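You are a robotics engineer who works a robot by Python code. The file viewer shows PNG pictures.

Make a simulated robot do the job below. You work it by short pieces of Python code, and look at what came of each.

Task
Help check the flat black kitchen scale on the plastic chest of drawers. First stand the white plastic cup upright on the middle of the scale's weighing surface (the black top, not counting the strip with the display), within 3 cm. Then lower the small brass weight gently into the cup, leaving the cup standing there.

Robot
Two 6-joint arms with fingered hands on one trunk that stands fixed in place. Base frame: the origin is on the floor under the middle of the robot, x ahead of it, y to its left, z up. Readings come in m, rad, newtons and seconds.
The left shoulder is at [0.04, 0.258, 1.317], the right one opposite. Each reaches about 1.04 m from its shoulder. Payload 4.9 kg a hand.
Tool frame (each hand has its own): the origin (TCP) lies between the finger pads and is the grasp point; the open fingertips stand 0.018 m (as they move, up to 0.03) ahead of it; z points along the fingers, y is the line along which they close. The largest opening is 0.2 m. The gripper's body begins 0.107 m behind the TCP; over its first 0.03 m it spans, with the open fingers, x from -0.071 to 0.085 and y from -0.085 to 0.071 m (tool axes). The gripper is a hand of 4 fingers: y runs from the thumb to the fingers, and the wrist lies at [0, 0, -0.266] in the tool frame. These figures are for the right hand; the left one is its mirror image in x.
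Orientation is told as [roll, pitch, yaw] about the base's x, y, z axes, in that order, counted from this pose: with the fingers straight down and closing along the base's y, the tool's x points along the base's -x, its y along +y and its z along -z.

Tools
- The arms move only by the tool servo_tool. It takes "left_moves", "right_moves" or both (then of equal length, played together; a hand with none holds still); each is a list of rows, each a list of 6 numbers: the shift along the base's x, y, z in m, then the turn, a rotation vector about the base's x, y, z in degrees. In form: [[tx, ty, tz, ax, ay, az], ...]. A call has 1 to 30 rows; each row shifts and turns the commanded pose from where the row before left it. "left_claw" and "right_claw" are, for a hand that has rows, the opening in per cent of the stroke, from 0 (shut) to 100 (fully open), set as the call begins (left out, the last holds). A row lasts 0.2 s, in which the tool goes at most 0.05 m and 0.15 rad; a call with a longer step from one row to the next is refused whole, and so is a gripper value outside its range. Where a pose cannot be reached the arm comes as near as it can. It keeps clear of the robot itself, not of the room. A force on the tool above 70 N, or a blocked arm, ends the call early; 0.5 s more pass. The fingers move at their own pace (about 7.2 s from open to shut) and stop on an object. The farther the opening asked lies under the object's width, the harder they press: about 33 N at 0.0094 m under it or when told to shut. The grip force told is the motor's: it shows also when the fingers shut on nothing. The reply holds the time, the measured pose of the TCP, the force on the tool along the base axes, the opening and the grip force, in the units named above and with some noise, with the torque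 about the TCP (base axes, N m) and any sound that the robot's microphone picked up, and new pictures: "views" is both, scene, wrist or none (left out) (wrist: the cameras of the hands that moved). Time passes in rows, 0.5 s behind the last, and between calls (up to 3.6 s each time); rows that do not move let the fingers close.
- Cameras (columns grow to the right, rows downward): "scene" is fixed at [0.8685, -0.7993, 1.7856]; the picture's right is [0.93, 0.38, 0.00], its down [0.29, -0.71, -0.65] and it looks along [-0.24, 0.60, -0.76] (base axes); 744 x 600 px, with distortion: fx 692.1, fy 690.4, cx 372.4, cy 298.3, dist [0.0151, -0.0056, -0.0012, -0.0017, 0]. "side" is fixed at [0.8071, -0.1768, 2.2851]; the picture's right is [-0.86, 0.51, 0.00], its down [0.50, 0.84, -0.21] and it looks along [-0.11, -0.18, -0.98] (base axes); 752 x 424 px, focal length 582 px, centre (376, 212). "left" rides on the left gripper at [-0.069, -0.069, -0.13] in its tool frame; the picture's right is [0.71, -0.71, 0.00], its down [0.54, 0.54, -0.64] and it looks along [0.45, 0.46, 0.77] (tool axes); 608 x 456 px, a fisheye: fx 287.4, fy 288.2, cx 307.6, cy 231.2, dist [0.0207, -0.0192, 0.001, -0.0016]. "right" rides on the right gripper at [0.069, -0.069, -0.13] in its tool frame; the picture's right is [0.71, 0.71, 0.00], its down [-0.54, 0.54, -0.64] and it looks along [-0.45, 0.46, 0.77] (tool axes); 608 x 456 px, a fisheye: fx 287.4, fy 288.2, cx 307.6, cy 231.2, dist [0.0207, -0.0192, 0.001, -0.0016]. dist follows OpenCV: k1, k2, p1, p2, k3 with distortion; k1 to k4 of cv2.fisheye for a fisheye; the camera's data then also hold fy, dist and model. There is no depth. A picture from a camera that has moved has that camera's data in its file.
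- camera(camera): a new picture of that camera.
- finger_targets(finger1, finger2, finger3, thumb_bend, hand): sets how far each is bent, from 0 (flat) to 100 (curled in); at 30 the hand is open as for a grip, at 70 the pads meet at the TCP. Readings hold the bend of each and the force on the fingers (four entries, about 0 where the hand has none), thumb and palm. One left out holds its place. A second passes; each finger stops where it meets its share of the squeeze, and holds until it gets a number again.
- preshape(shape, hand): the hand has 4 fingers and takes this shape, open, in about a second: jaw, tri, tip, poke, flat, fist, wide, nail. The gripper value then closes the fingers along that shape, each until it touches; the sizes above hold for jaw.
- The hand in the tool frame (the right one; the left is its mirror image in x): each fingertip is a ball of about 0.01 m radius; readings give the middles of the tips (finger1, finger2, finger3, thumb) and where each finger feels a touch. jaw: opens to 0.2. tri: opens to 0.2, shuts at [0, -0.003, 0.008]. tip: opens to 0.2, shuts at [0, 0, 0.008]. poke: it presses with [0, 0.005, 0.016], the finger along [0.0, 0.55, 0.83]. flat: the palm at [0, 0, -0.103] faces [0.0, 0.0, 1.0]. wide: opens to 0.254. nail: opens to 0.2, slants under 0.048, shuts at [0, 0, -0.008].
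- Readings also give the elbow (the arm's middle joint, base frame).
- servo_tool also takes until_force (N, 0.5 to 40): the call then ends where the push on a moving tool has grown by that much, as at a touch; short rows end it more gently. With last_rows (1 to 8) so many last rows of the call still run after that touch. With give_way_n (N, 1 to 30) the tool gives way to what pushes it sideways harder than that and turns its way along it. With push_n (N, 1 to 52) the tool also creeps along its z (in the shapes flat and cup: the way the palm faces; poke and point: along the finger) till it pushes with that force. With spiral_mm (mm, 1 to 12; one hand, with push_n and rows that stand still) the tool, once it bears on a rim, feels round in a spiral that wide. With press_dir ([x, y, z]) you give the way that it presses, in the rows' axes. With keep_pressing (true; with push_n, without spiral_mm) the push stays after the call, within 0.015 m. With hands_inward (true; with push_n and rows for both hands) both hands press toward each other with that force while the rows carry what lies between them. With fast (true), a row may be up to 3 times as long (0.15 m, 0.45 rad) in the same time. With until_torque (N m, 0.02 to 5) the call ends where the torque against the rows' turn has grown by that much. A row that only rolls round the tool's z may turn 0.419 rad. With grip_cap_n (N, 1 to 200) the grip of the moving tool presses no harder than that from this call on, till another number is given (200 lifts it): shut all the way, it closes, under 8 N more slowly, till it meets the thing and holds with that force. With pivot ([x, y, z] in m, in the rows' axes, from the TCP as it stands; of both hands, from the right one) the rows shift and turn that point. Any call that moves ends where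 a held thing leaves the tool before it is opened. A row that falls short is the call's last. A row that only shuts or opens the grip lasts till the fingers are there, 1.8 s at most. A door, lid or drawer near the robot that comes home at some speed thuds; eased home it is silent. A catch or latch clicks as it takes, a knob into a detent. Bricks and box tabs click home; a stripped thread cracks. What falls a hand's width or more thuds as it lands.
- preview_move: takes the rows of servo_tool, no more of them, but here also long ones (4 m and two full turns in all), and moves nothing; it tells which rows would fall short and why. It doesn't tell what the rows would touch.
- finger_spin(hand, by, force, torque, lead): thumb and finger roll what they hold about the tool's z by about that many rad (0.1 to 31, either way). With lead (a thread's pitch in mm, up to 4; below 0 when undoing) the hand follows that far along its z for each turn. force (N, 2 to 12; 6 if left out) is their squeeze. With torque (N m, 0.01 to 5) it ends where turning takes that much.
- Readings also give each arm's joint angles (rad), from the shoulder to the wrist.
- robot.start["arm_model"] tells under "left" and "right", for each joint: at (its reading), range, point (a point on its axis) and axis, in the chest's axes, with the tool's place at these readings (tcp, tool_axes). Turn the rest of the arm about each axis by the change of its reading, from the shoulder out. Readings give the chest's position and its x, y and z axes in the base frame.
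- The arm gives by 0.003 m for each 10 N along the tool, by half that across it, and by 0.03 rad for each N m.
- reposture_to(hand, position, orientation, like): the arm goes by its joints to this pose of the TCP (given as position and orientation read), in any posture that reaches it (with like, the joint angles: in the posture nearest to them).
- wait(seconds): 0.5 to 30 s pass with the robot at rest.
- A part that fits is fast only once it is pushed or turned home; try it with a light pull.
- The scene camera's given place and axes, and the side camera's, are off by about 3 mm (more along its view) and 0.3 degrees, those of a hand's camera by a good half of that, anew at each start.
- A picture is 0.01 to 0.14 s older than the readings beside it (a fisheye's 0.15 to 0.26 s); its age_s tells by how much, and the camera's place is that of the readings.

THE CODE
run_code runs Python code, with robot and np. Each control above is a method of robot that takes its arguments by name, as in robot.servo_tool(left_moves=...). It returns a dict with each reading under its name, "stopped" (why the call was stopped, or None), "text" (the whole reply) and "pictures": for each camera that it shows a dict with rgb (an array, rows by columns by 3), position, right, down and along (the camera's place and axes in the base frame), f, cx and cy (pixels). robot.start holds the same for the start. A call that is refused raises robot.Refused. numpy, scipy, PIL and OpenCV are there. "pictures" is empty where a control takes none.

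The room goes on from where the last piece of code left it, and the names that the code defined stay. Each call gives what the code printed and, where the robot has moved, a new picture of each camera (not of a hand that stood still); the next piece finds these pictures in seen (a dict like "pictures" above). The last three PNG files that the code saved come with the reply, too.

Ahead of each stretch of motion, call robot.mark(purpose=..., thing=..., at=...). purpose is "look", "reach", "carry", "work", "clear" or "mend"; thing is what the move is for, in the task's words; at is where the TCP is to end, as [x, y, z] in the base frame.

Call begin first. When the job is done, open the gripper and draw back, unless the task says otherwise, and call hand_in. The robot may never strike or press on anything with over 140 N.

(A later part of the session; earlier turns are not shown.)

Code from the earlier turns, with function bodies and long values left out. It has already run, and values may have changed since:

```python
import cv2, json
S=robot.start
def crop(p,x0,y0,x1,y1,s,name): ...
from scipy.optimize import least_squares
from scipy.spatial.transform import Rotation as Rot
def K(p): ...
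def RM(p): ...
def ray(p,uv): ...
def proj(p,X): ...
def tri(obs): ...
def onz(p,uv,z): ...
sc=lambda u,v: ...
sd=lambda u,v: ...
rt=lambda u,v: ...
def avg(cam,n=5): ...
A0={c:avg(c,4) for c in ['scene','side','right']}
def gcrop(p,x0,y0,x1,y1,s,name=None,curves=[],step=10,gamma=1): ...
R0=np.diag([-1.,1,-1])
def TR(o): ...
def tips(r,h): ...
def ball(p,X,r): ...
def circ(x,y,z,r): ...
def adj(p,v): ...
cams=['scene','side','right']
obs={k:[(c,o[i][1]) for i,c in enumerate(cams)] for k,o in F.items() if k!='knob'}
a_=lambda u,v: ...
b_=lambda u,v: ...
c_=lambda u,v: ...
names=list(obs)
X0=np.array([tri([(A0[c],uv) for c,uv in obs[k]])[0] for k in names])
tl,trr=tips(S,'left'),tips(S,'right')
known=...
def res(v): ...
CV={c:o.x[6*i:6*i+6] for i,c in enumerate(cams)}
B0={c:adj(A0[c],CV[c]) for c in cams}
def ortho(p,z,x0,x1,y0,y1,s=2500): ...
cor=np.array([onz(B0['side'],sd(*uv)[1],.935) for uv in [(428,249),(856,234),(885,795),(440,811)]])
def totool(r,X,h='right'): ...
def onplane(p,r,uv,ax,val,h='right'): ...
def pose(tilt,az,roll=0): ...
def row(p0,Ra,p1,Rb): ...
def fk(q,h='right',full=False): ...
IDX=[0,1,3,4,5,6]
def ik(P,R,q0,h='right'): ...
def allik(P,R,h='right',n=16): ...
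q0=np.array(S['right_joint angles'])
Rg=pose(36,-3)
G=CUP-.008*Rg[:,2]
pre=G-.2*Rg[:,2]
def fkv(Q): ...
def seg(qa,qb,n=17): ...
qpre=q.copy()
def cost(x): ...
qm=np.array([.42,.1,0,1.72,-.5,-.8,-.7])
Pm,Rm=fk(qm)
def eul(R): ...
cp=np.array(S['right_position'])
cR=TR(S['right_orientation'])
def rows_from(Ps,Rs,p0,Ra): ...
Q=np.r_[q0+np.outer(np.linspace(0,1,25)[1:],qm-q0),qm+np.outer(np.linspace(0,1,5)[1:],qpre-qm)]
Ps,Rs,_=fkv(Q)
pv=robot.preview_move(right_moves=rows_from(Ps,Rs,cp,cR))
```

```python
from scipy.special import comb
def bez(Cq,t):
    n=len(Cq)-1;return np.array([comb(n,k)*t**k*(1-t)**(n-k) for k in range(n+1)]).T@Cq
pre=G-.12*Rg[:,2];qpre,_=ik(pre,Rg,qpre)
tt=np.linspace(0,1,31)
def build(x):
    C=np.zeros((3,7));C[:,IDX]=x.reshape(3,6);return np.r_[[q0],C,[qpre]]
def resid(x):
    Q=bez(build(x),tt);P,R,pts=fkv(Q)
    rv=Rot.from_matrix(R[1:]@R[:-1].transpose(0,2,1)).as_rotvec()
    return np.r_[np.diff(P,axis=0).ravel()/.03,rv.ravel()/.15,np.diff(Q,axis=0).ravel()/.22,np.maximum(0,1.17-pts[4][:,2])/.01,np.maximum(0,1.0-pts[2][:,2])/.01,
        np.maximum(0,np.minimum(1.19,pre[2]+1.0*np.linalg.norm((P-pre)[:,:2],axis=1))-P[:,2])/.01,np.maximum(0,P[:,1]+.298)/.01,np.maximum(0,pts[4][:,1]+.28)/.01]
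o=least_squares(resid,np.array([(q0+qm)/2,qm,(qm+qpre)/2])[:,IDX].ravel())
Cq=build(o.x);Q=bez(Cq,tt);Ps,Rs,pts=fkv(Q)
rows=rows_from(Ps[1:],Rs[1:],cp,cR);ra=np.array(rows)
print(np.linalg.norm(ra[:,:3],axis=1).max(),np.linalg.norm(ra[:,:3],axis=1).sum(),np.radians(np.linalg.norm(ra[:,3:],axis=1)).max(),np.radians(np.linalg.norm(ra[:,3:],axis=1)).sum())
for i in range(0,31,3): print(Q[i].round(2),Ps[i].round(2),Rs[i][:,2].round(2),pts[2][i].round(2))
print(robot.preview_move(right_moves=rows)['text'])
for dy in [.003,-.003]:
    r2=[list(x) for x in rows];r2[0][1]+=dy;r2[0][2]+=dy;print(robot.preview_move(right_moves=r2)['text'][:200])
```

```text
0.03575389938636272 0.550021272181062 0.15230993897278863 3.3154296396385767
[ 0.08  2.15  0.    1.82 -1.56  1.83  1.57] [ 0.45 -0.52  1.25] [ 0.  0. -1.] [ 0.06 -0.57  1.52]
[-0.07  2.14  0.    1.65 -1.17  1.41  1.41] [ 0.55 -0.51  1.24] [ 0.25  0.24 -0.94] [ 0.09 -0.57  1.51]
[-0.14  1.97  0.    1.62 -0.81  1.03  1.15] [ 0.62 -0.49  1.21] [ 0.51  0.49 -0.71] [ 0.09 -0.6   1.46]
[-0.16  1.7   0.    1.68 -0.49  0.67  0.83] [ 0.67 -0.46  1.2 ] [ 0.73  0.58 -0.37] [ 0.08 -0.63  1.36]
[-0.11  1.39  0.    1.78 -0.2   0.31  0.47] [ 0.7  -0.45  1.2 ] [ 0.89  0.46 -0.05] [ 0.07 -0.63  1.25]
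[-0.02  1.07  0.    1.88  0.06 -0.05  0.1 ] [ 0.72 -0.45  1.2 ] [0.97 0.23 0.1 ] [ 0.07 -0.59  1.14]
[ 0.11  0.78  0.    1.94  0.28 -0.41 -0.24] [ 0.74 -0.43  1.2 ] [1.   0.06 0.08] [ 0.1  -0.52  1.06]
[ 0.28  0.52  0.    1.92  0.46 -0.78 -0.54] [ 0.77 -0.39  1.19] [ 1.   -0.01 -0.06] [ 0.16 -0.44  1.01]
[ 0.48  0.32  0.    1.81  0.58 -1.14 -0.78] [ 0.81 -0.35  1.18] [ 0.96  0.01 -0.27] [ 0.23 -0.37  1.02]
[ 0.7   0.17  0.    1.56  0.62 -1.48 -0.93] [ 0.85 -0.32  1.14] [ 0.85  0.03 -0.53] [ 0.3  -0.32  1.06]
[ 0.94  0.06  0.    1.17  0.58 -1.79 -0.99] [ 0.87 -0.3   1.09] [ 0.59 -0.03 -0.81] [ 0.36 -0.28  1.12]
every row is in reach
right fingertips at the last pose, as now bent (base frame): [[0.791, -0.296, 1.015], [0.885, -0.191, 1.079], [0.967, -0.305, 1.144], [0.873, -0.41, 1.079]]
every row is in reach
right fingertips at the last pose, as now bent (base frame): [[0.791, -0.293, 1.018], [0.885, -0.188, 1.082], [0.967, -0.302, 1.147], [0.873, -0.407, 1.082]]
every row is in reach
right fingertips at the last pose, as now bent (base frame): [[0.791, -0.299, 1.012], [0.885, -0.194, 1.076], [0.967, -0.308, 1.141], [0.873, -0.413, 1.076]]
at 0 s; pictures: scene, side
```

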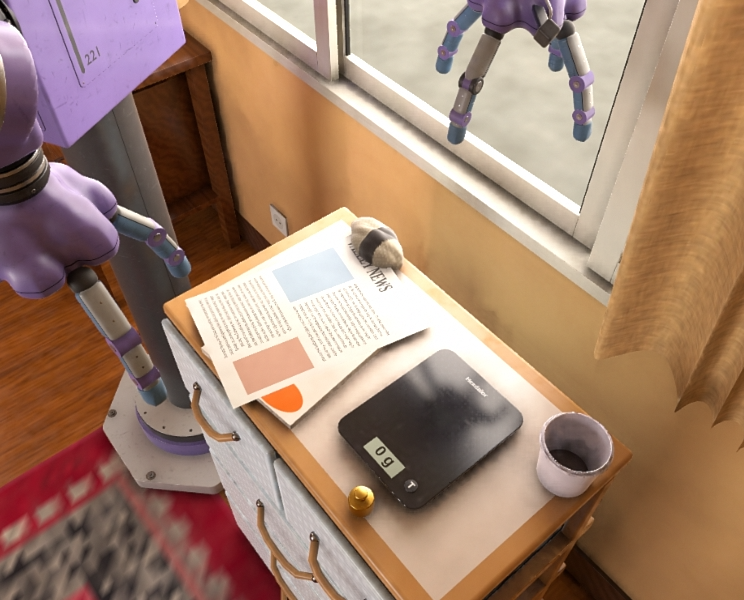

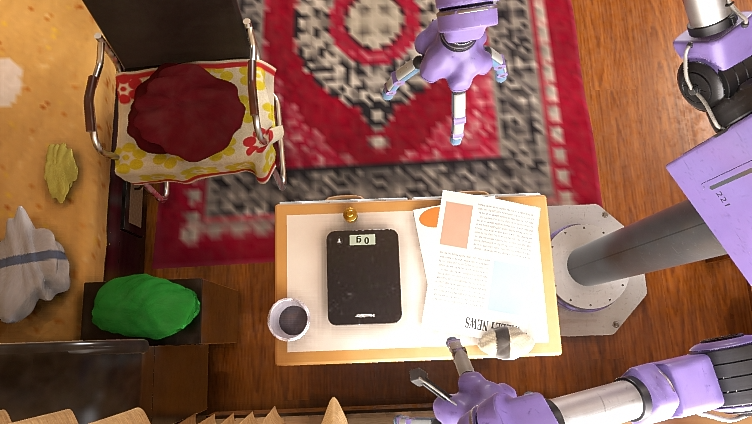

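```python
tf=np.linspace(0,1,301);Qf=bez(Cq,tf);Pf,Rf,_=fkv(Qf)
w=np.maximum.reduce([Rot.from_matrix(Rf[1:]@Rf[:-1].transpose(0,2,1)).magnitude()/.15,np.linalg.norm(np.diff(Pf,axis=0),axis=1)/.035,np.abs(np.diff(Qf,axis=0)).max(1)/.16])
cs=np.r_[0,np.cumsum(w)];t2=np.interp(np.linspace(0,cs[-1],31),cs,tf)
Ps,Rs,_=fkv(bez(Cq,t2));Rs=Rot.from_matrix(Rs).as_matrix()
rows=rows_from(Ps[1:],Rs[1:],cp,cR)
print(np.radians(np.linalg.norm(np.array(rows)[:,3:],axis=1)).max())
pv=robot.preview_move(right_moves=rows)['text'];print(pv)
if pv.startswith('every'):
    robot.mark(purpose='reach',thing='white plastic cup',at=G.tolist())
    r=robot.servo_tool(right_moves=rows,right_claw=65);print(r['text']);cp,cR=Ps[-1].copy(),Rs[-1].copy();print(cp,eul(cR))
```

```text
0.1280294661819461
every row is in reach
right fingertips at the last pose, as now bent (base frame): [[0.791, -0.296, 1.015], [0.885, -0.192, 1.079], [0.967, -0.305, 1.143], [0.873, -0.41, 1.079]]
clock: 6.5
left_position: [0.7373, 0.0032, 1.2683]
left_orientation: [0.001, -0.002, -0.366]
left_ft_force: [-0.1, 0.6, -0.1]
left_torque: [0.02, -0.03, -0.01]
left_gripper_width: 0.2
left_gripper_force: 0.1
left_shape: jaw
left_bend: [30.0, 30.0, 30.0, 30.0]
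left_finger forces: [0.0, 0.1, 0.1, 0.1, 0.0, 0.0]
left_fingertips: [[-0.1096, 0.0003, 0.0072], [-0.0003, 0.1097, 0.0081], [0.1099, 0.0002, 0.0083], [0.0004, -0.1092, 0.0079]]
left_joint angles: [1.731, -0.34, 0.0, 0.257, 1.127, -2.606, 2.634]
left_elbow: [0.3829, 0.1346, 1.4038]
right_position: [0.8727, -0.3007, 1.086]
right_orientation: [-0.002, -0.625, -0.047]
right_ft_force: [0.4, 0.4, -0.1]
right_torque: [0.0, 0.0, 0.03]
right_gripper_width: 0.1296
right_gripper_force: 0.0
right_shape: jaw
right_bend: [44.0, 44.0, 44.0, 44.0]
right_finger forces: [0.1, 0.0, 0.0, 0.0, 0.0, 0.1]
right_fingertips: [[0.0744, 0.0001, 0.0082], [-0.0003, 0.0739, 0.0079], [-0.0735, -0.0001, 0.0084], [-0.0005, -0.0753, 0.0083]]
right_joint angles: [0.941, 0.061, 0.0, 1.171, 0.588, -1.796, -0.993]
right_elbow: [0.3572, -0.2789, 1.1281]
right joints allow a turn about the tool's z of: [3.84, -1.92]
chest position: [-0.0007, 0.0005, 1.3172]
chest axes: [[1.0, -0.0001, 0.0001], [0.0001, 1.0, 0.0003], [-0.0001, -0.0003, 1.0]]
[ 0.8742 -0.3006  1.0856] [-1.7992893945606436e-09, -0.6283185436065424, -0.052359874690879785]
at 7 s; pictures: scene, right, side
```

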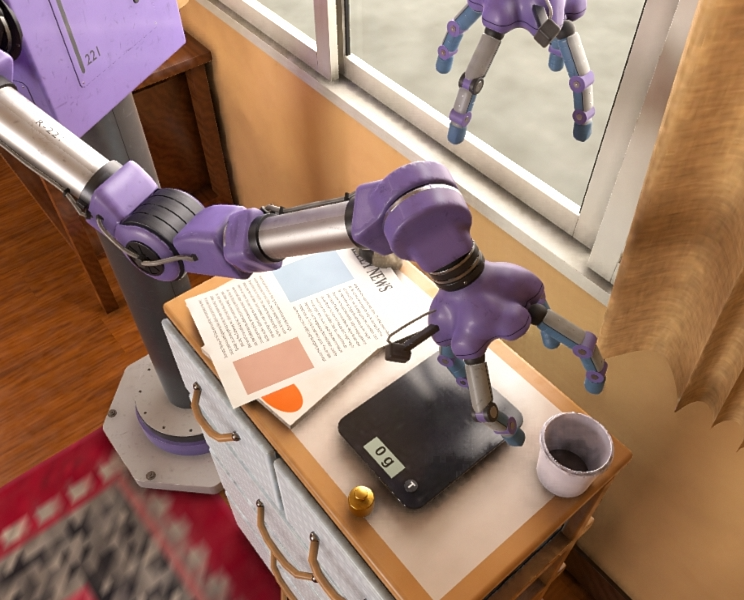

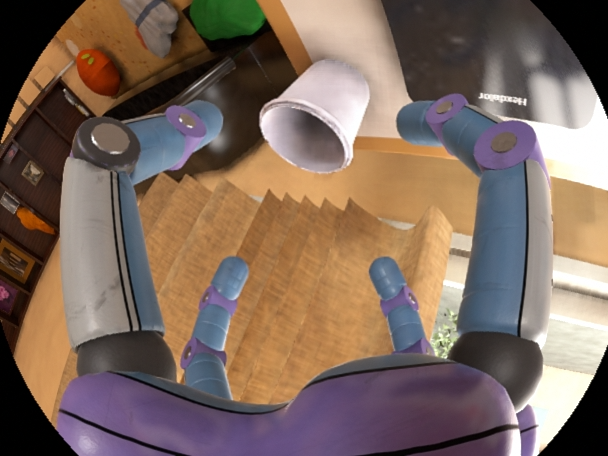

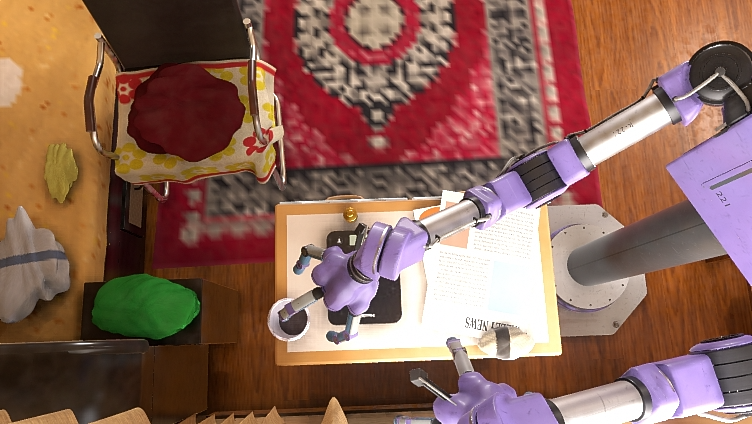

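```python
def show(r,h='right'):
    print('stopped',r['stopped'],'clock',r['clock'])
    for l in r['text'].split('\n'):
        if not l.startswith(('left','chest','clock')): print(l)
A1={c:avg(c,3) for c in cams};r1=r
B1={c:adj(A1[c],CV[c]) for c in ['scene','side']};B1['right']=A1['right']
cupc=[circ(.9493,-.3045,.998,.0465),circ(.9493,-.3045,.999,.041),circ(.9493,-.3045,.914,.036),np.r_[cor,cor[:1]],np.array([[.802,-.2302,.935]])]
tp=tips(r,'right')
gcrop(A1['right'],250,45,385,185,8,'a.png',cupc)
gcrop(A1['right'],50,60,570,400,3,'b.png',[ball(A1['right'],X,.01) for X in tp]+cupc[-1:],step=20)
gcrop(B1['scene'],420,280,630,500,5,'c.png',[ball(B1['scene'],X,.01) for X in tp])
for uv in [(504,143),(445,107.5)]: print('f1',onplane(A1['right'],r,uv,1,-.013))
for uv in [(110,136.5),(186,120)]: print('th',onplane(A1['right'],r,uv,0,.013))
```

```text
f1 [ 0.0918 -0.013  -0.0628]
f1 [ 0.089  -0.013  -0.0248]
th [ 0.013  -0.0929 -0.0595]
th [ 0.013  -0.0796 -0.0229]
at 7 s; pictures: a.png, b.png, c.png
```

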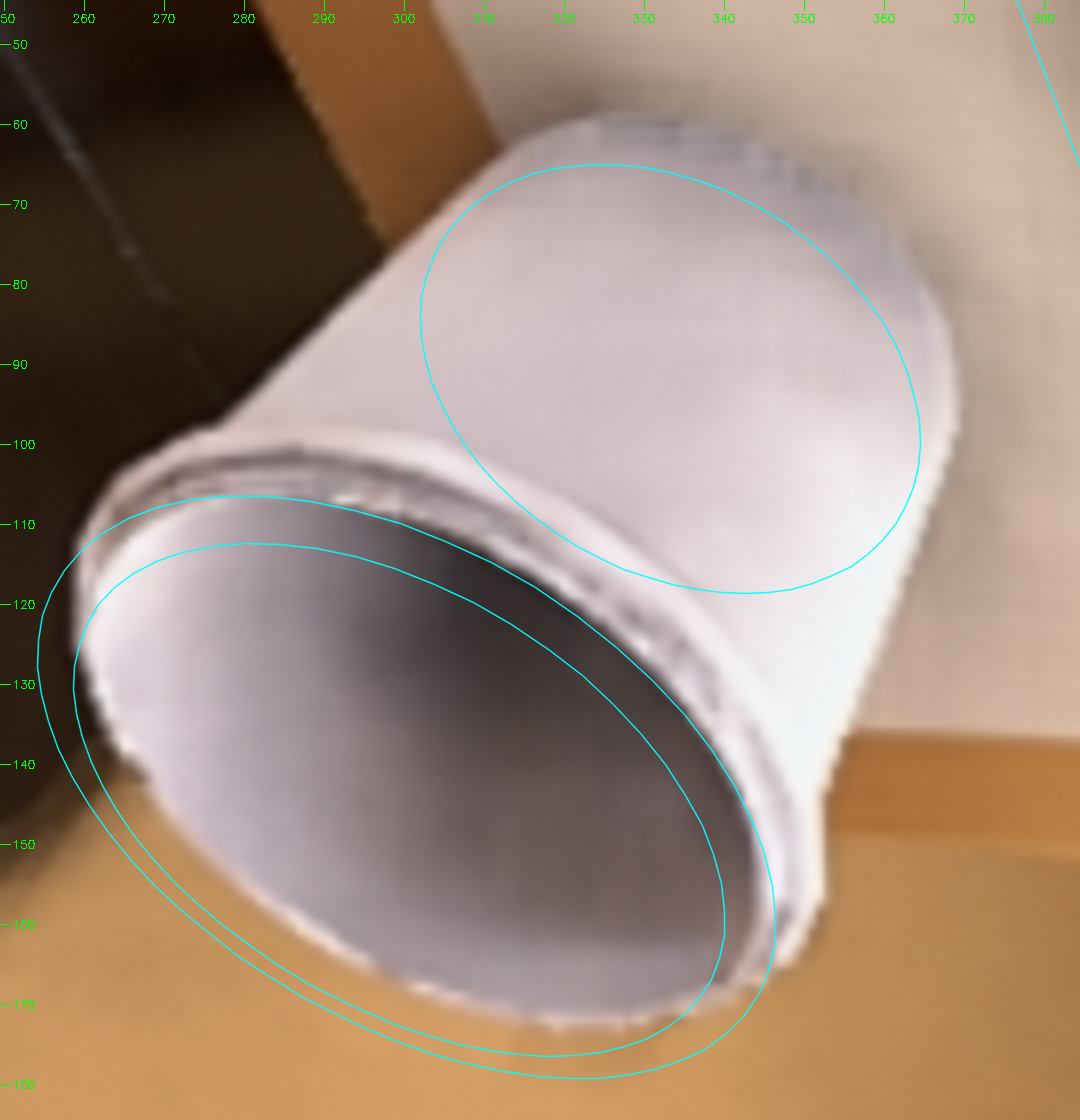

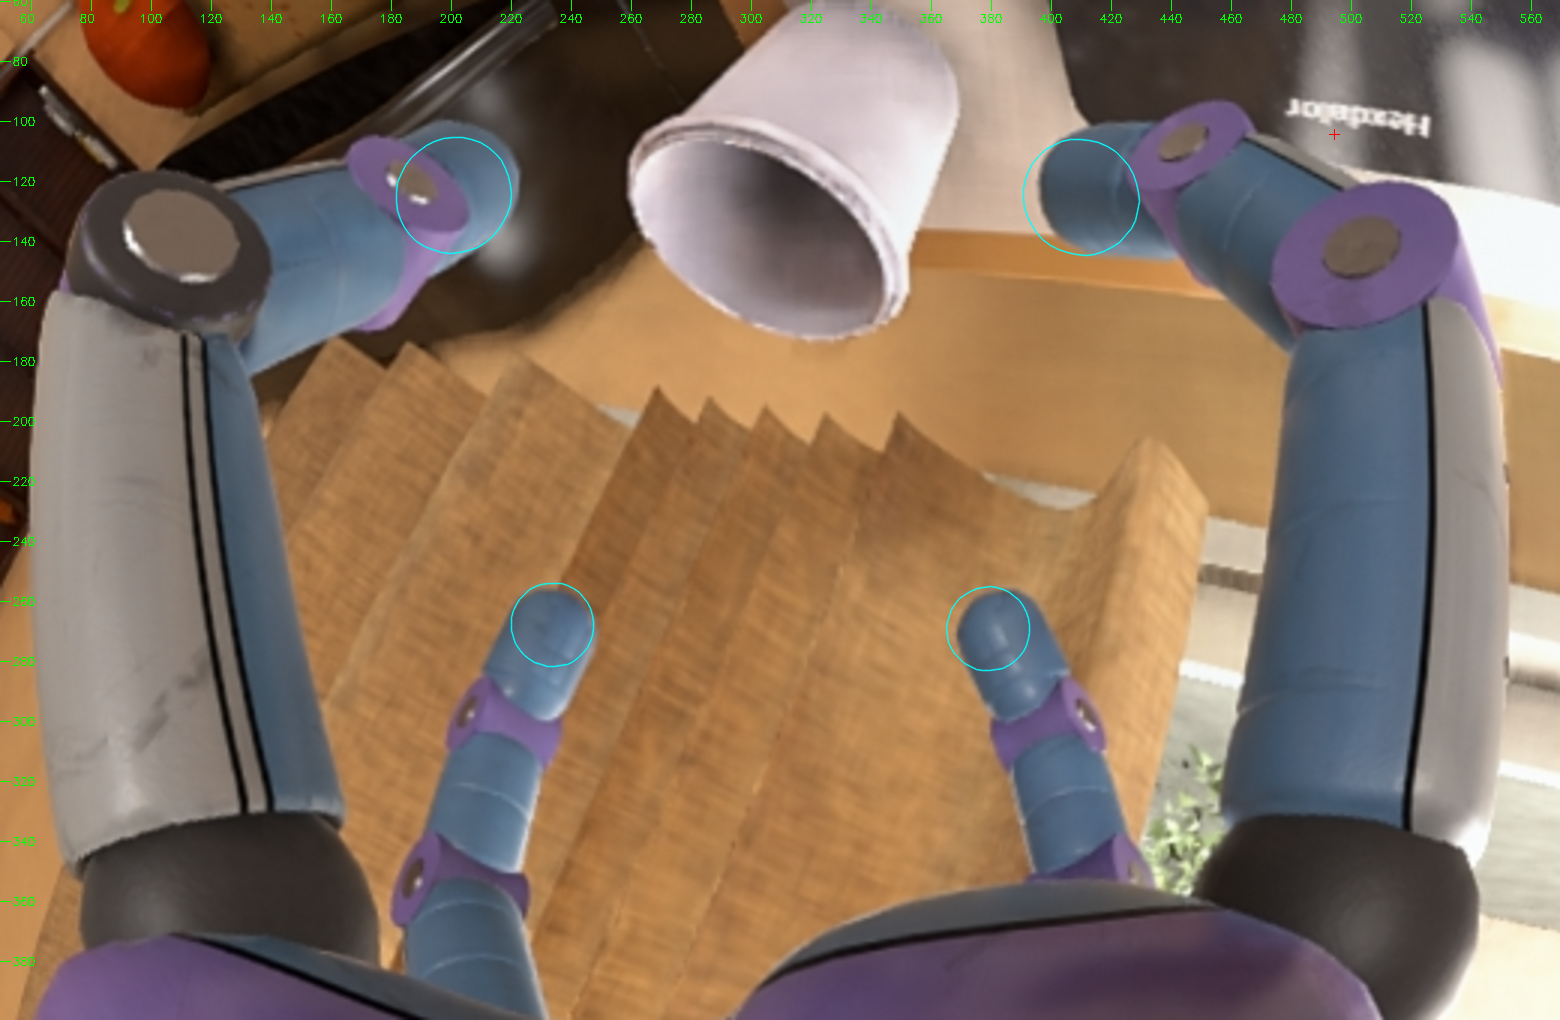

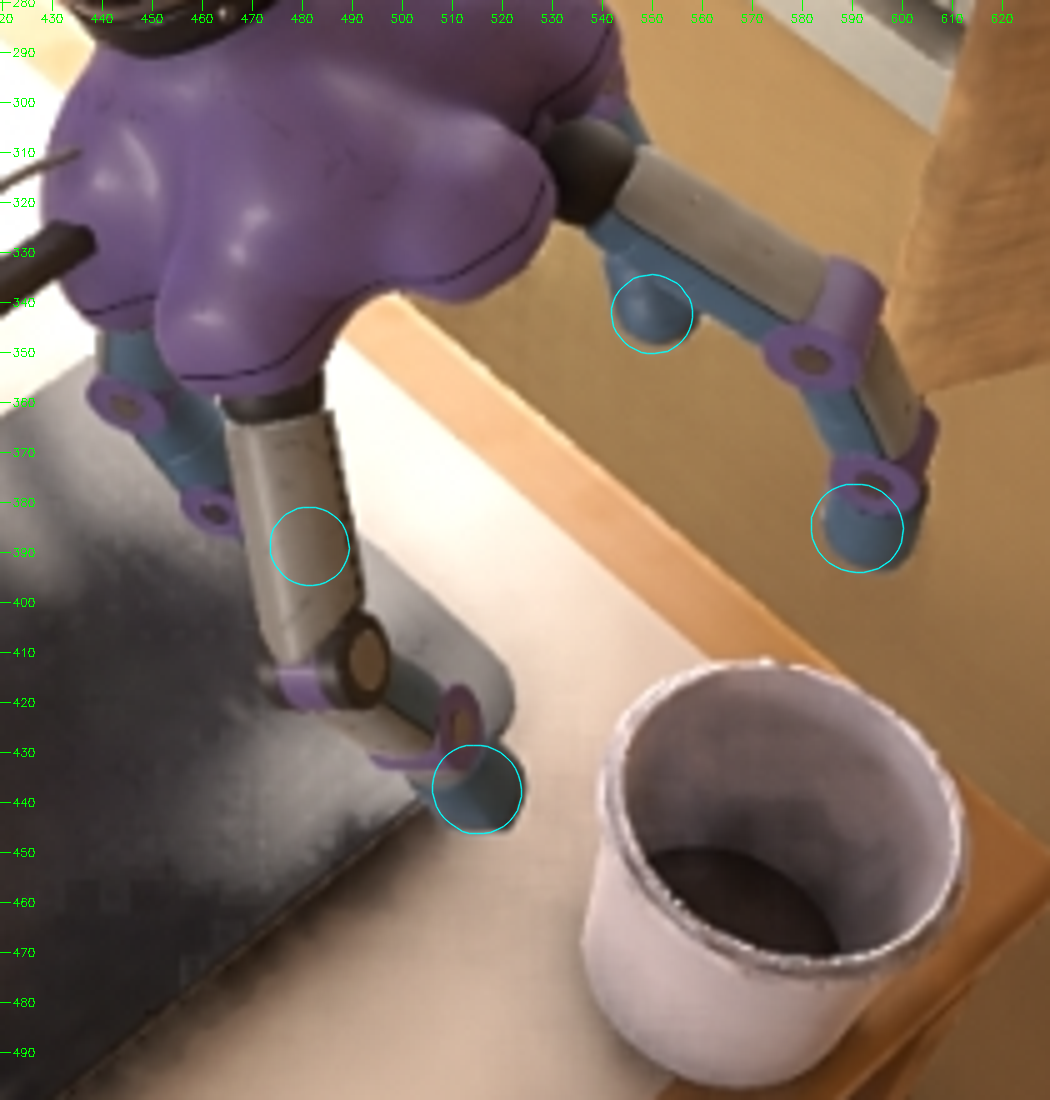

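```python
def adjh(p,v):
    Rc=RM(p).T
    return adj(p,np.r_[Rc@v[:3],Rc@v[3:]])
def px(pts,x0,y0,s,ox=0): return (np.array(pts,float)-[ox,0])/s+[x0,y0]-.5
def cdist(p,c,uv):
    t=np.linspace(0,2*np.pi,181);C=proj(p,np.c_[c[0]+c[3]*np.cos(t),c[1]+c[3]*np.sin(t),c[2]+0*t])
    m=(C[1:]+C[:-1])/2;d=np.diff(C,axis=0);n=np.c_[d[:,1],-d[:,0]];n/=np.linalg.norm(n,axis=1)[:,None]
    i=np.linalg.norm(uv[:,None]-m[None],axis=2).argmin(1);return ((uv-m[i])*n[i]).sum(1)
h_in=px([(200,505),(300,498),(400,515),(500,555),(600,620),(700,745),(755,860)],250,45,8)
h_far=px([(100,715),(200,865),(300,945),(450,1005),(600,1027),(700,1010)],250,45,8)
h_bot=px([(520,140),(620,115),(720,128),(820,180),(900,250),(950,335)],250,45,8)
h_out=px([(74,580),(115,475),(824,880),(795,955)],250,45,8)
s_top=px([(345,62),(200,105),(115,240),(135,335),(205,445),(320,515),(430,538),(520,527),(600,475),(645,400),(655,330),(620,230),(540,135),(440,80)],530,405,8)
s_bot=px([(55,540),(90,635),(170,710),(290,742),(400,715),(460,655)],530,405,8)
d_out=px([(1130,62),(950,105),(830,220),(768,420),(800,580),(930,715),(1110,765),(1300,710),(1420,570),(1458,410),(1420,245),(1300,115)],264,294,16,720)
d_fl=px([(1200,190),(1060,235),(975,350),(963,440),(1010,570),(1100,640),(1200,657),(1330,225)],264,294,16,720)
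s_fl=px([(165,372),(230,355),(310,365),(380,405),(435,465),(462,520)],530,405,8)
kn1=[('scene',tp[1],(550.5,341.3)),('scene',tp[2],(593,384.6)),('scene',tp[3],(515,437.5))]
hk=[(A0['right'],trr[i],uv) for i,uv in enumerate([(466.5,81),(407.3,289.5),(210.5,288.5),(151.5,79.5)])]+[(A1['right'],tp[i],uv) for i,uv in enumerate([(414,120.5),(383,269.5),(234.5,268.5),(202.5,119.5)])]
def res2(v):
    C={'scene':adj(A0['scene'],v[:6]),'side':adj(A0['side'],v[6:12]),'right':adjh(A0['right'],v[12:18])};H1=adjh(A1['right'],v[12:18])
    cx,cy,zr,rt_,zo,ro,zb,rb,zf,rf=v[18:28];X=v[28:].reshape(-1,3);r=[]
    for k,x in zip(names,X):
        for c,uv in obs[k]: r+=list((proj(C[c],x)[0]-uv)/0.5)
    r+=list((proj(H1,X[5])[0]-(502.5,98.7))/.8)
    for c,x,uv in known+kn1: r+=list((proj(C[c],x)[0]-uv)/1.2)
    for p,x,uv in hk: r+=list((proj(adjh(p,v[12:18]),x)[0]-uv)/2.)
    for i,s in enumerate([1,1,.7]): r+=list(v[6*i:6*i+3]/(.003*s))+list(v[6*i+3:6*i+6]/(.005*s))
    r+=list((X[:6,2]-X[:6,2].mean())/.0005)
    for p,c,uv in [(H1,(zr,rt_-.001),h_in),(H1,(zr,rt_+.001),h_far),(H1,(zb,rb),h_bot),(H1,(zo,ro),h_out),(C['scene'],(zr,rt_),s_top),(C['scene'],(zb,rb),s_bot),(C['side'],(zo,ro),d_out),(C['side'],(zf,rf),d_fl),(C['scene'],(zf,rf),s_fl)]:
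        r+=list(cdist(p,(cx,cy,*c),uv)/.6)
    return np.array(r)
o2=least_squares(res2,np.r_[np.zeros(18),.949,-.3045,.999,.042,.995,.0465,.914,.036,.917,.034,X0.ravel()],x_scale=.003)
v2=o2.x;print(o2.cost,len(o2.fun));print(v2[:18].reshape(3,6));print('cup',v2[18:28]);print(dict(zip(names,v2[28:].reshape(-1,3).round(4).tolist())))
```

```text
50.65587650679382 203
[[ 0.0007  0.0005  0.0005 -0.0031  0.0011 -0.0009]
 [-0.      0.0008 -0.0023 -0.0003  0.0044  0.0016]
 [-0.0016  0.0013  0.0055  0.0043  0.0025 -0.0005]]
cup [ 0.9484 -0.3044  0.9957  0.0417  0.9899  0.0472  0.9074  0.0359  0.9123
  0.0333]
{'d1': [0.6843, -0.3822, 0.9334], 'd2': [0.6966, -0.3605, 0.9334], 'd3': [0.7495, -0.3892, 0.9336], 'd4': [0.7375, -0.411, 0.9333], 'T': [0.765, -0.4109, 0.9335], 'logo': [0.7994, -0.2307, 0.9332], 'rim': [0.9477, -0.305, 0.9934], 'p1': [0.4969, -0.3647, 0.9286], 'p2': [0.5652, -0.2857, 0.9292], 'p3': [0.5169, -0.2437, 0.9303], 'p4': [0.4487, -0.3236, 0.932]}
at 7 s; pictures: none, as the robot has not moved
```

```python
# sub-pixel points along the inner border of the chest's top (cream against orange), and along the scale's outline
def edgepts(p,A,B,n,ch,half=7):
    out=[];img=p['rgb'].astype(np.float32);g=ch(img)
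    for t in np.linspace(0,1,n):
        X=A+(B-A)*t;a,b=proj(p,[X,X+(B-A)*1e-3]);d=(b-a)/np.linalg.norm(b-a);nn=np.array([d[1],-d[0]])
        s=np.arange(-half,half+.01,.25);prof=0
        for k in (-1,0,1):
            uv=(a+k*d+np.outer(s,nn)).astype(np.float32);prof=prof+cv2.remap(g,uv[None,:,0],uv[None,:,1],cv2.INTER_LINEAR)[0]
        gr=np.abs(np.convolve(np.gradient(prof),np.ones(5)/5,'same'));i=gr.argmax();sl=slice(max(i-5,0),i+6)
        out.append(a+nn*(gr[sl]@s[sl]/gr[sl].sum()))
    return np.array(out)
sat=lambda im:im[...,2]/(im[...,0]+1)
zt=.912
c0=onz(B0['side'],(286.3,214.8),zt);c1=onz(B0['side'],(287.3,351.5),zt);c2=onz(B0['side'],(410,210.3),zt)
L=lambda A,B,a,b:(A+(B-A)*a,A+(B-A)*b)
Hc0=adjh(A0['right'],v2[12:18]);Hc1=adjh(A1['right'],v2[12:18])
E=[('scene',0,edgepts(B0['scene'],*L(c0,c1,.06,.55),6,sat,4)),('side',0,edgepts(B0['side'],*L(c0,c1,.05,.55),6,sat,4)),('right',0,edgepts(Hc0,*L(c0,c1,.06,.55),6,sat,3)),('H1',0,edgepts(Hc1,*L(c0,c1,.42,.62),6,sat,6)),
   ('scene',1,np.r_[edgepts(B0['scene'],*L(c0,c2,.08,.4),4,sat,4),edgepts(B0['scene'],*L(c0,c2,.7,.95),3,sat,4)]),('side',1,np.r_[edgepts(B0['side'],*L(c0,c2,.08,.4),4,sat,4),edgepts(B0['side'],*L(c0,c2,.7,.95),3,sat,4)]),('right',1,np.r_[edgepts(Hc0,*L(c0,c2,.08,.35),4,sat,3),edgepts(Hc0,*L(c0,c2,.7,.95),3,sat,3)])]
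def res3(v):
    C={'scene':adj(A0['scene'],v[:6]),'side':adj(A0['side'],v[6:12]),'right':adjh(A0['right'],v[12:18])};H1=C['H1']=adjh(A1['right'],v[12:18])
    cx,cy,zr,rt_,zo,ro,zb,rb,zf,rf=v[18:28];X=v[28:-7].reshape(-1,3);dr,dz,zt,ex,ey,a0,a1=v[-7:];r=[]
    def vt(rr,h):
        f=np.array(rr[h+'_fingertips']);f[:,:2]*=1+dr/np.linalg.norm(f[:,:2],axis=1)[:,None];f[:,2]+=dz
        return np.array(rr[h+'_position'])+f@TR(rr[h+'_orientation']).T
    l0,t0,t1=vt(S,'left'),vt(S,'right'),vt(r1,'right')
    for k,x in zip(names,X):
        if k=='rim': r+=list((x-[cx,cy,zr])/.01);continue
        for c,uv in obs[k]: r+=list((proj(C[c],x)[0]-uv)/0.5)
    r+=list((proj(H1,X[5])[0]-(502.5,98.7))/1.)
    for (c,_,uv),x in zip(known+kn1,[*l0,t0[1],t0[2],t0[0],t0[1],t0[2],l0[3],*t1[1:]]): r+=list((proj(C[c],x)[0]-uv)/1.)
    for (p,_,uv),x in zip(hk,[*t0,*t1]): r+=list((proj(adjh(p,v[12:18]),x)[0]-uv)/1.5)
    for i,s in enumerate([1,1,.6]): r+=list(v[6*i:6*i+3]/(.003*s))+list(v[6*i+3:6*i+6]/(.005*s))
    r+=list((X[:6,2]-X[:6,2].mean())/.0005)
    for p,c,uv in [(H1,(zr,rt_-.001),h_in),(H1,(zr,rt_+.001),h_far),(H1,(zb,rb),h_bot),(H1,(zo,ro),h_out),(C['scene'],(zr,rt_),s_top),(C['scene'],(zb,rb),s_bot),(C['side'],(zo,ro),d_out),(C['side'],(zf,rf),d_fl),(C['scene'],(zf,rf),s_fl)]:
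        r+=list(cdist(p,(cx,cy,*c),uv)/.7)
    for c,k,uvs in E:
        a=[a0,a1][k];n=np.array([-np.sin(a),np.cos(a)])
        r+=[(onz(C[c],uv,zt)[:2]-[ex,ey])@n/.0007 for uv in uvs]
    return np.array(r)
ang=lambda d:np.arctan2(d[1],d[0])
o3=least_squares(res3,np.r_[v2,0,0,.912,c0[:2],ang(c1-c0),ang(c2-c0)],x_scale=.003,loss='soft_l1',f_scale=2,max_nfev=25)
v3=o3.x;print(o3.cost,len(o3.fun));print(v3[:18].reshape(3,6));print('cup',v3[18:28]);print(dict(zip(names,v3[28:-7].reshape(-1,3).round(4).tolist())));print(v3[-7:])
```

```text
72.93931528189023 245
[[ 0.0017  0.0011 -0.0012 -0.0059 -0.0019  0.0009]
 [ 0.0002  0.0005 -0.0028  0.0003  0.0023 -0.0023]
 [-0.0013 -0.0021  0.0088  0.0062  0.0009 -0.0021]]
cup [ 0.9512 -0.3052  0.9912  0.0418  0.9856  0.0473  0.9029  0.0361  0.9077
  0.0334]
{'d1': [0.6859, -0.3821, 0.9251], 'd2': [0.6982, -0.3602, 0.9251], 'd3': [0.7515, -0.389, 0.9253], 'd4': [0.7394, -0.4109, 0.925], 'T': [0.7671, -0.4108, 0.9253], 'logo': [0.8022, -0.2297, 0.925], 'rim': [0.9512, -0.3052, 0.9912], 'p1': [0.4972, -0.3641, 0.9188], 'p2': [0.566, -0.2848, 0.9198], 'p3': [0.5174, -0.2424, 0.9206], 'p4': [0.4485, -0.3226, 0.9219]}
[ 0.0005  0.0059  0.9062  0.845  -0.5333  1.0762  2.6427]
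at 7 s; pictures: none, as the robot has not moved
```

```python
def line(P,R,n,ease=True):
    t=np.linspace(0,1,n+1)[1:]
    if ease: t=.35*t+.65*t*t*(3-2*t)
    rv=Rot.from_matrix(R@cR.T).as_rotvec()
    return [cp+(np.array(P)-cp)*s for s in t],[Rot.from_rotvec(rv*s).as_matrix()@cR for s in t]
def go(Ps,Rs,**kw):
    global cp,cR
    rows=rows_from(Ps,Rs,cp,cR);pv=robot.preview_move(right_moves=rows)['text']
    if not pv.startswith('every'): raise Exception(pv)
    r=robot.servo_tool(right_moves=rows,**kw)
    if r['stopped']: cp,cR=np.array(r['right_position']),TR(r['right_orientation'])
    else: cp,cR=np.array(Ps[-1]),np.array(Rs[-1])
    show(r);print('aim',cp,np.array(eul(cR)));return r
CUP=np.array([.9505,-.3048,.980]);Rg=pose(34.5,-3);G=CUP-.008*Rg[:,2]
robot.mark(purpose='reach',thing='white plastic cup',at=G.tolist())
r=go(*line(G,Rg,9),right_claw=62,grip_cap_n=6)
r2=r;A2={c:avg(c,3) for c in cams}
def cupm(v,dx=np.zeros(3)):
    cx,cy,zr,rt_,zo,ro,zb,rb=v[18:26];return [circ(cx,cy,zr,rt_)+dx,circ(cx,cy,zo,ro)+dx,circ(cx,cy,zb,rb)+dx]
for v,nm in [(v2,'a.png'),(v3,'b.png')]:
    H=adjh(A2['right'],v[12:18]);gcrop(H,170,50,470,310,4,nm,cupm(v)+[ball(H,X,.01) for X in tips(r,'right')],step=20)
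Cs=adj(A2['scene'],v2[:6]);gcrop(Cs,480,370,660,550,6,'c.png',[ball(Cs,X,.01) for X in tips(r,'right')])
```

```text
stopped None clock 8.8
right_position: [0.9469, -0.3043, 0.9861]
right_orientation: [0.0, -0.604, -0.051]
right_ft_force: [0.5, 0.1, -0.1]
right_torque: [-0.02, -0.01, 0.03]
right_gripper_width: 0.123
right_gripper_force: 0.0
right_shape: jaw
right_bend: [45.0, 45.0, 45.0, 45.0]
right_finger forces: [0.0, 0.0, 0.0, 0.1, 0.1, 0.0]
right_fingertips: [[0.0716, 0.0001, 0.008], [0.0, 0.0714, 0.0079], [-0.0707, -0.0006, 0.0085], [-0.0005, -0.0712, 0.0086]]
right_joint angles: [1.182, 0.052, 0.0, 0.471, 0.358, -1.236, -1.223]
right_elbow: [0.3973, -0.2797, 1.203]
right joints allow a turn about the tool's z of: [4.189, -1.745]
aim [ 0.946  -0.3046  0.9866] [-0.     -0.6021 -0.0524]
at 9 s; pictures: scene, right, side, a.png, b.png, c.png
```

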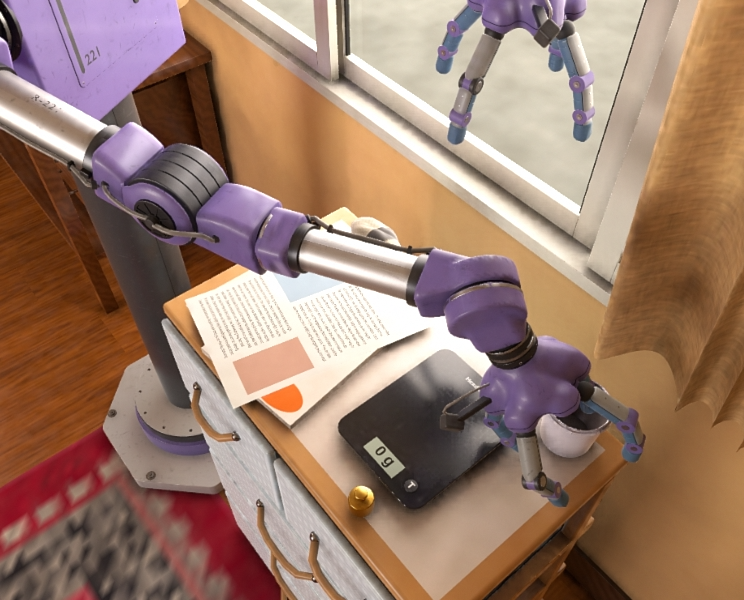

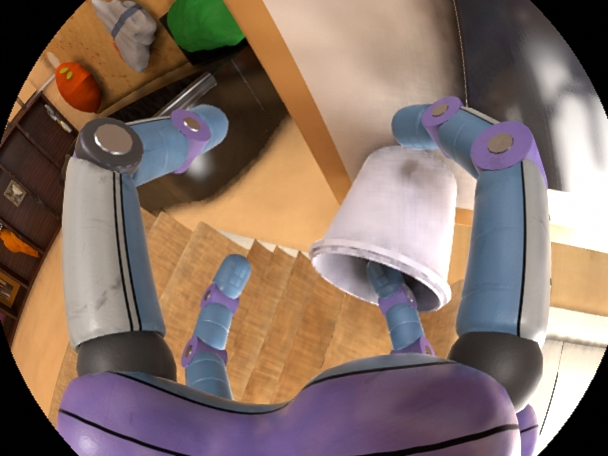

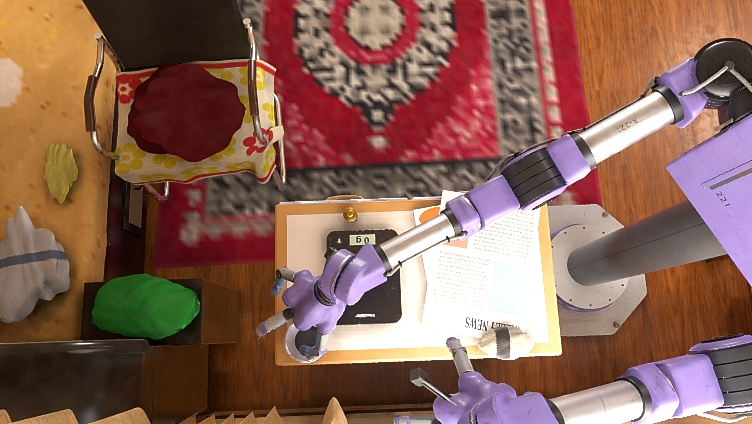

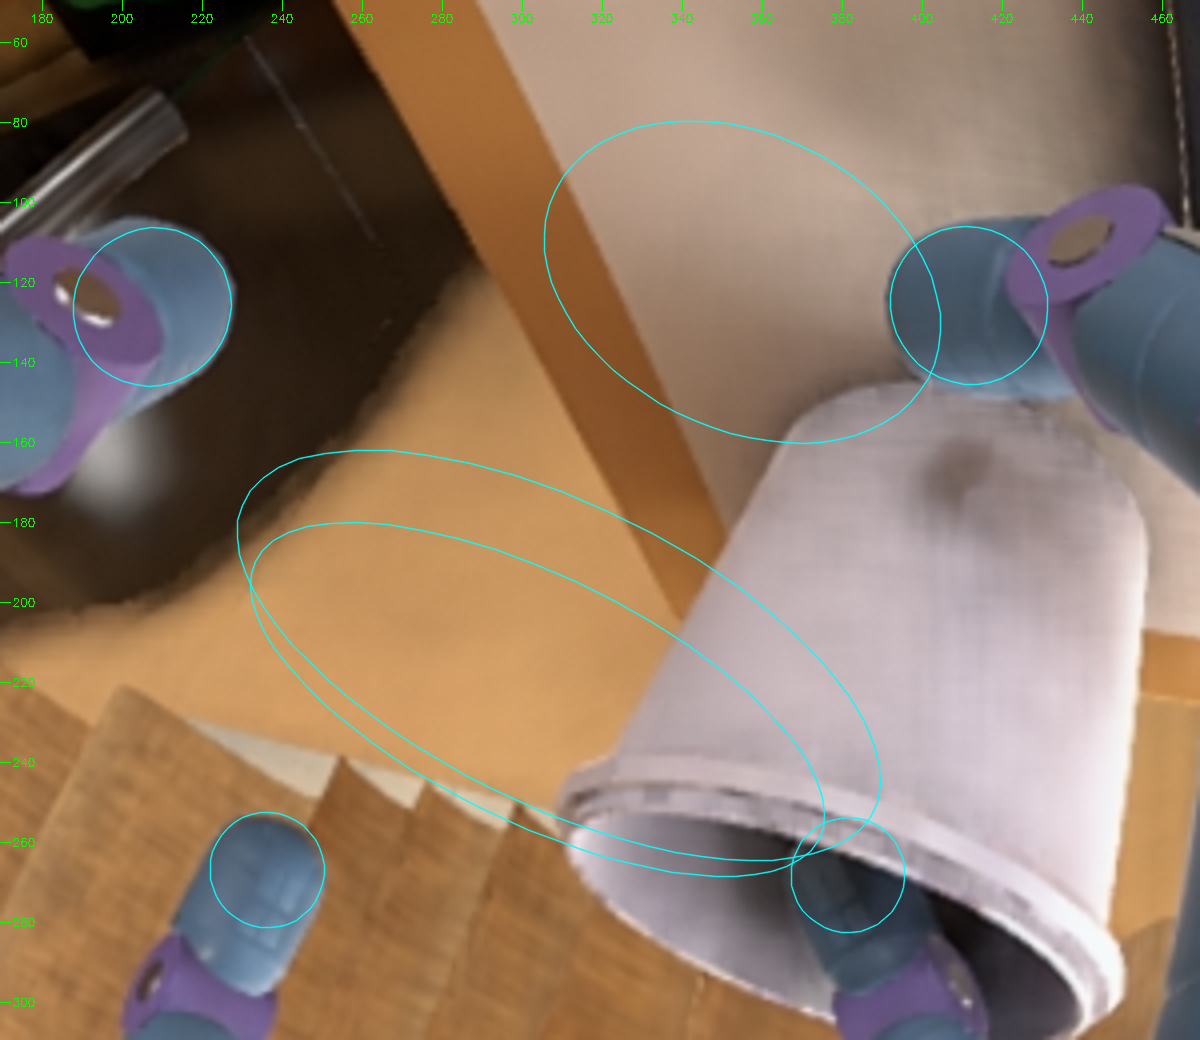

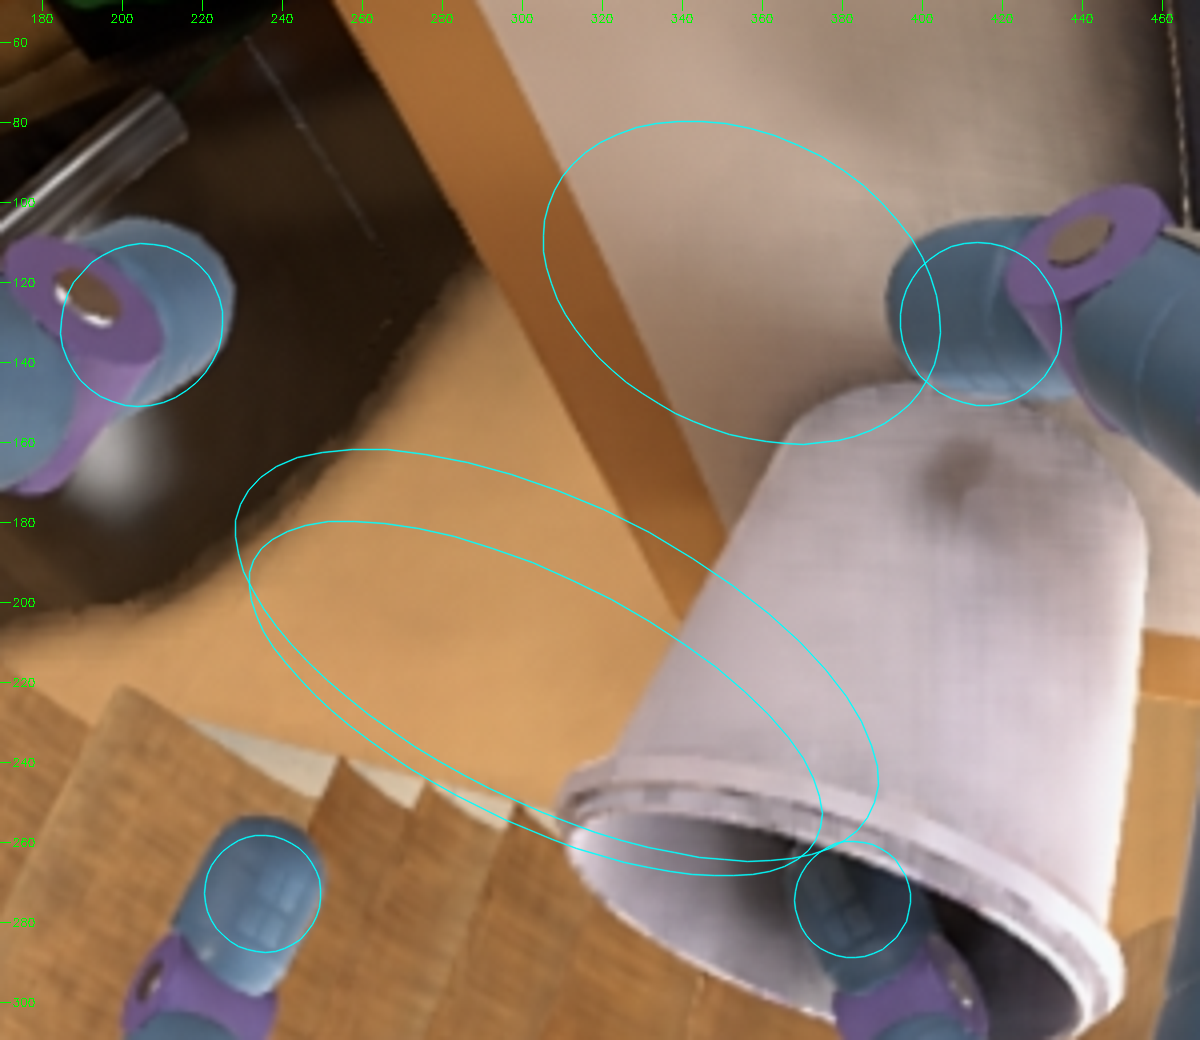

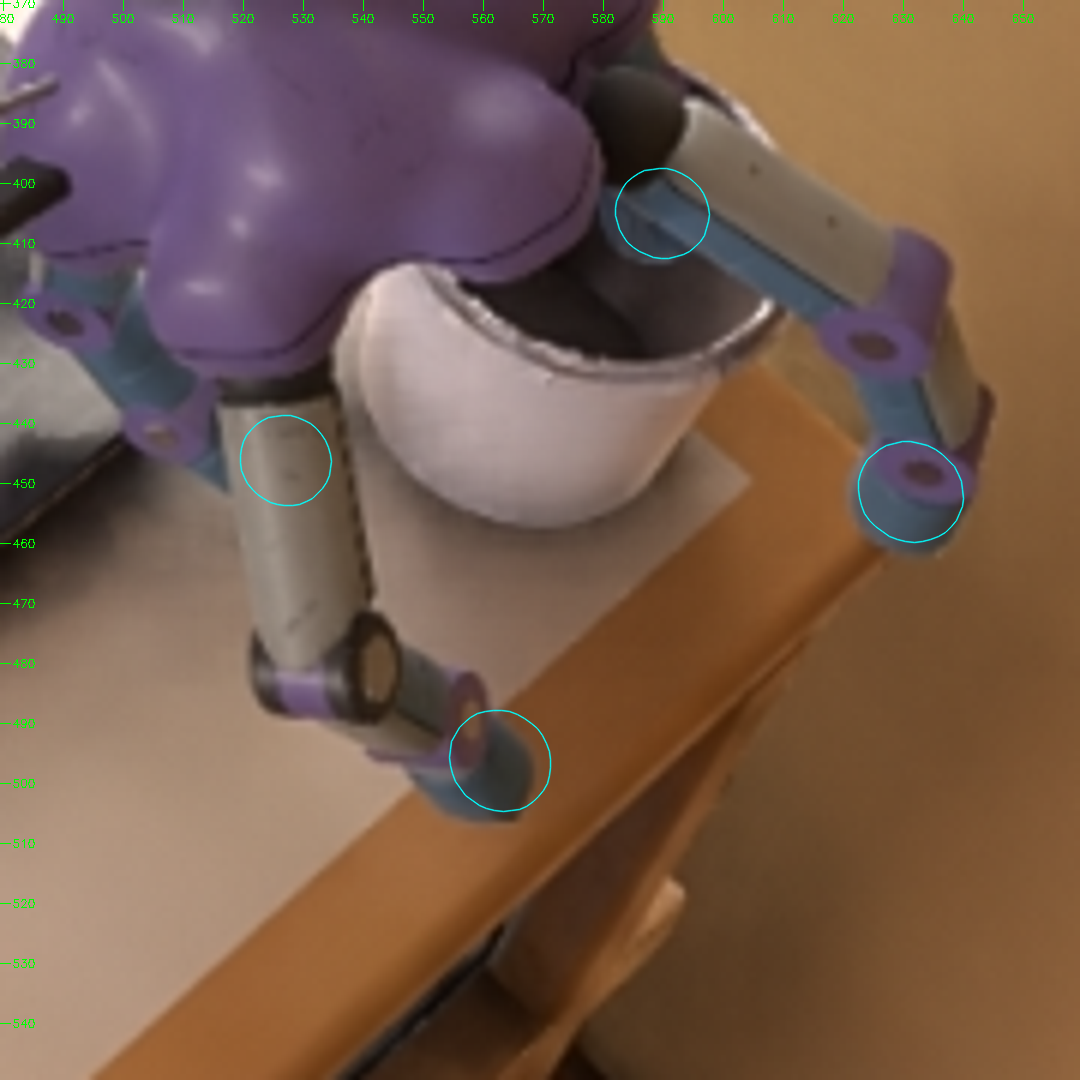

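```python
A3={c:avg(c,3) for c in cams}
print([np.abs(A3[c]['rgb'].astype(float)-A2[c]['rgb']).max(2).__gt__(40).sum() for c in cams])
h2_in=px([(600,818),(700,812),(800,828),(900,862),(1000,922),(1070,990)],170,50,4)
h2_far=px([(590,885),(660,940),(760,995)],170,50,4)
h2_bot=px([(800,415),(850,390),(910,382),(1110,450),(1142,510)],170,50,4)
h2_out=px([(559,800),(1126,970)],170,50,4)
s2_top=px([(450,285),(520,335),(600,358),(690,357),(740,335),(772,300),(740,115),(690,72)],480,370,6)
s2_bot=px([(365,390),(400,465),(470,513),(550,527),(630,505),(675,455)],480,370,6)
for v in (v2,v3):
    H=adjh(A3['right'],v[12:18]);Cs=adj(A3['scene'],v[:6]);Cd=adj(A3['side'],v[6:12]);cx,cy,zr,rt_,zo,ro,zb,rb=v[18:26]
    def f(x,sel):
        return np.concatenate([cdist(p,(x[0],x[1],c[0]+x[2],c[1]),uv) for p,c,uv in [(H,(zr,rt_-.001),h2_in),(H,(zr,rt_+.001),h2_far),(H,(zb,rb),h2_bot),(H,(zo,ro),h2_out),(Cs,(zr,rt_),s2_top),(Cs,(zb,rb),s2_bot)][sel]])
    for sel in (slice(0,4),slice(0,6)):
        o=least_squares(f,[.93,-.24,0],args=(sel,),x_scale=.003);print(o.x,'rim',zr+o.x[2],np.abs(o.fun).mean())
    if v is v2:
        dx=o.x-[cx,cy,0];gcrop(H,290,120,480,330,5,'a.png',cupm(v,dx),step=20);gcrop(Cd,240,250,420,424,6,'b.png',cupm(v,dx)+[np.r_[cor,cor[:1]]]+[ball(Cd,X,.01) for X in tips(r,'right')])
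    print('curtain',tri([(Cs,(597,358)),(adjh(A1['right'],v[12:18]),(432,205)),(Cd,(334,398))]))
    print('incorner',tri([(Cs,(604.2,449.3)),(adj(A0['side'],v[6:12]),(287.3,351.5))]))
```

```text
[np.int64(0), np.int64(0), np.int64(0)]
[ 0.9443 -0.244   0.002 ] rim 0.9976152453760554 0.7305786153103437
[ 0.9419 -0.246   0.0033] rim 0.9989598729289931 1.1145422591087362
curtain (array([ 0.9532, -0.1065,  0.9207]), [array([-2.1,  0.4]), array([-0.1,  0.8]), array([-0.9,  0.8])])
incorner (array([ 0.9942, -0.2493,  0.9105]), [array([-0.2, -0.1]), array([-0.1,  0.1])])
[ 0.9469 -0.2445  0.0019] rim 0.99313174875929 0.6814129681370329
[ 0.9446 -0.2464  0.0032] rim 0.9944676664508618 1.0854018249300905
curtain (array([ 0.9565, -0.1065,  0.9152]), [array([-1.6,  0.6]), array([0.2, 0.9]), array([-0.7,  0.6])])
incorner (array([ 0.9973, -0.2498,  0.9058]), [array([-0., -0.]), array([-0.,  0.])])
at 9 s; pictures: a.png, b.png
```

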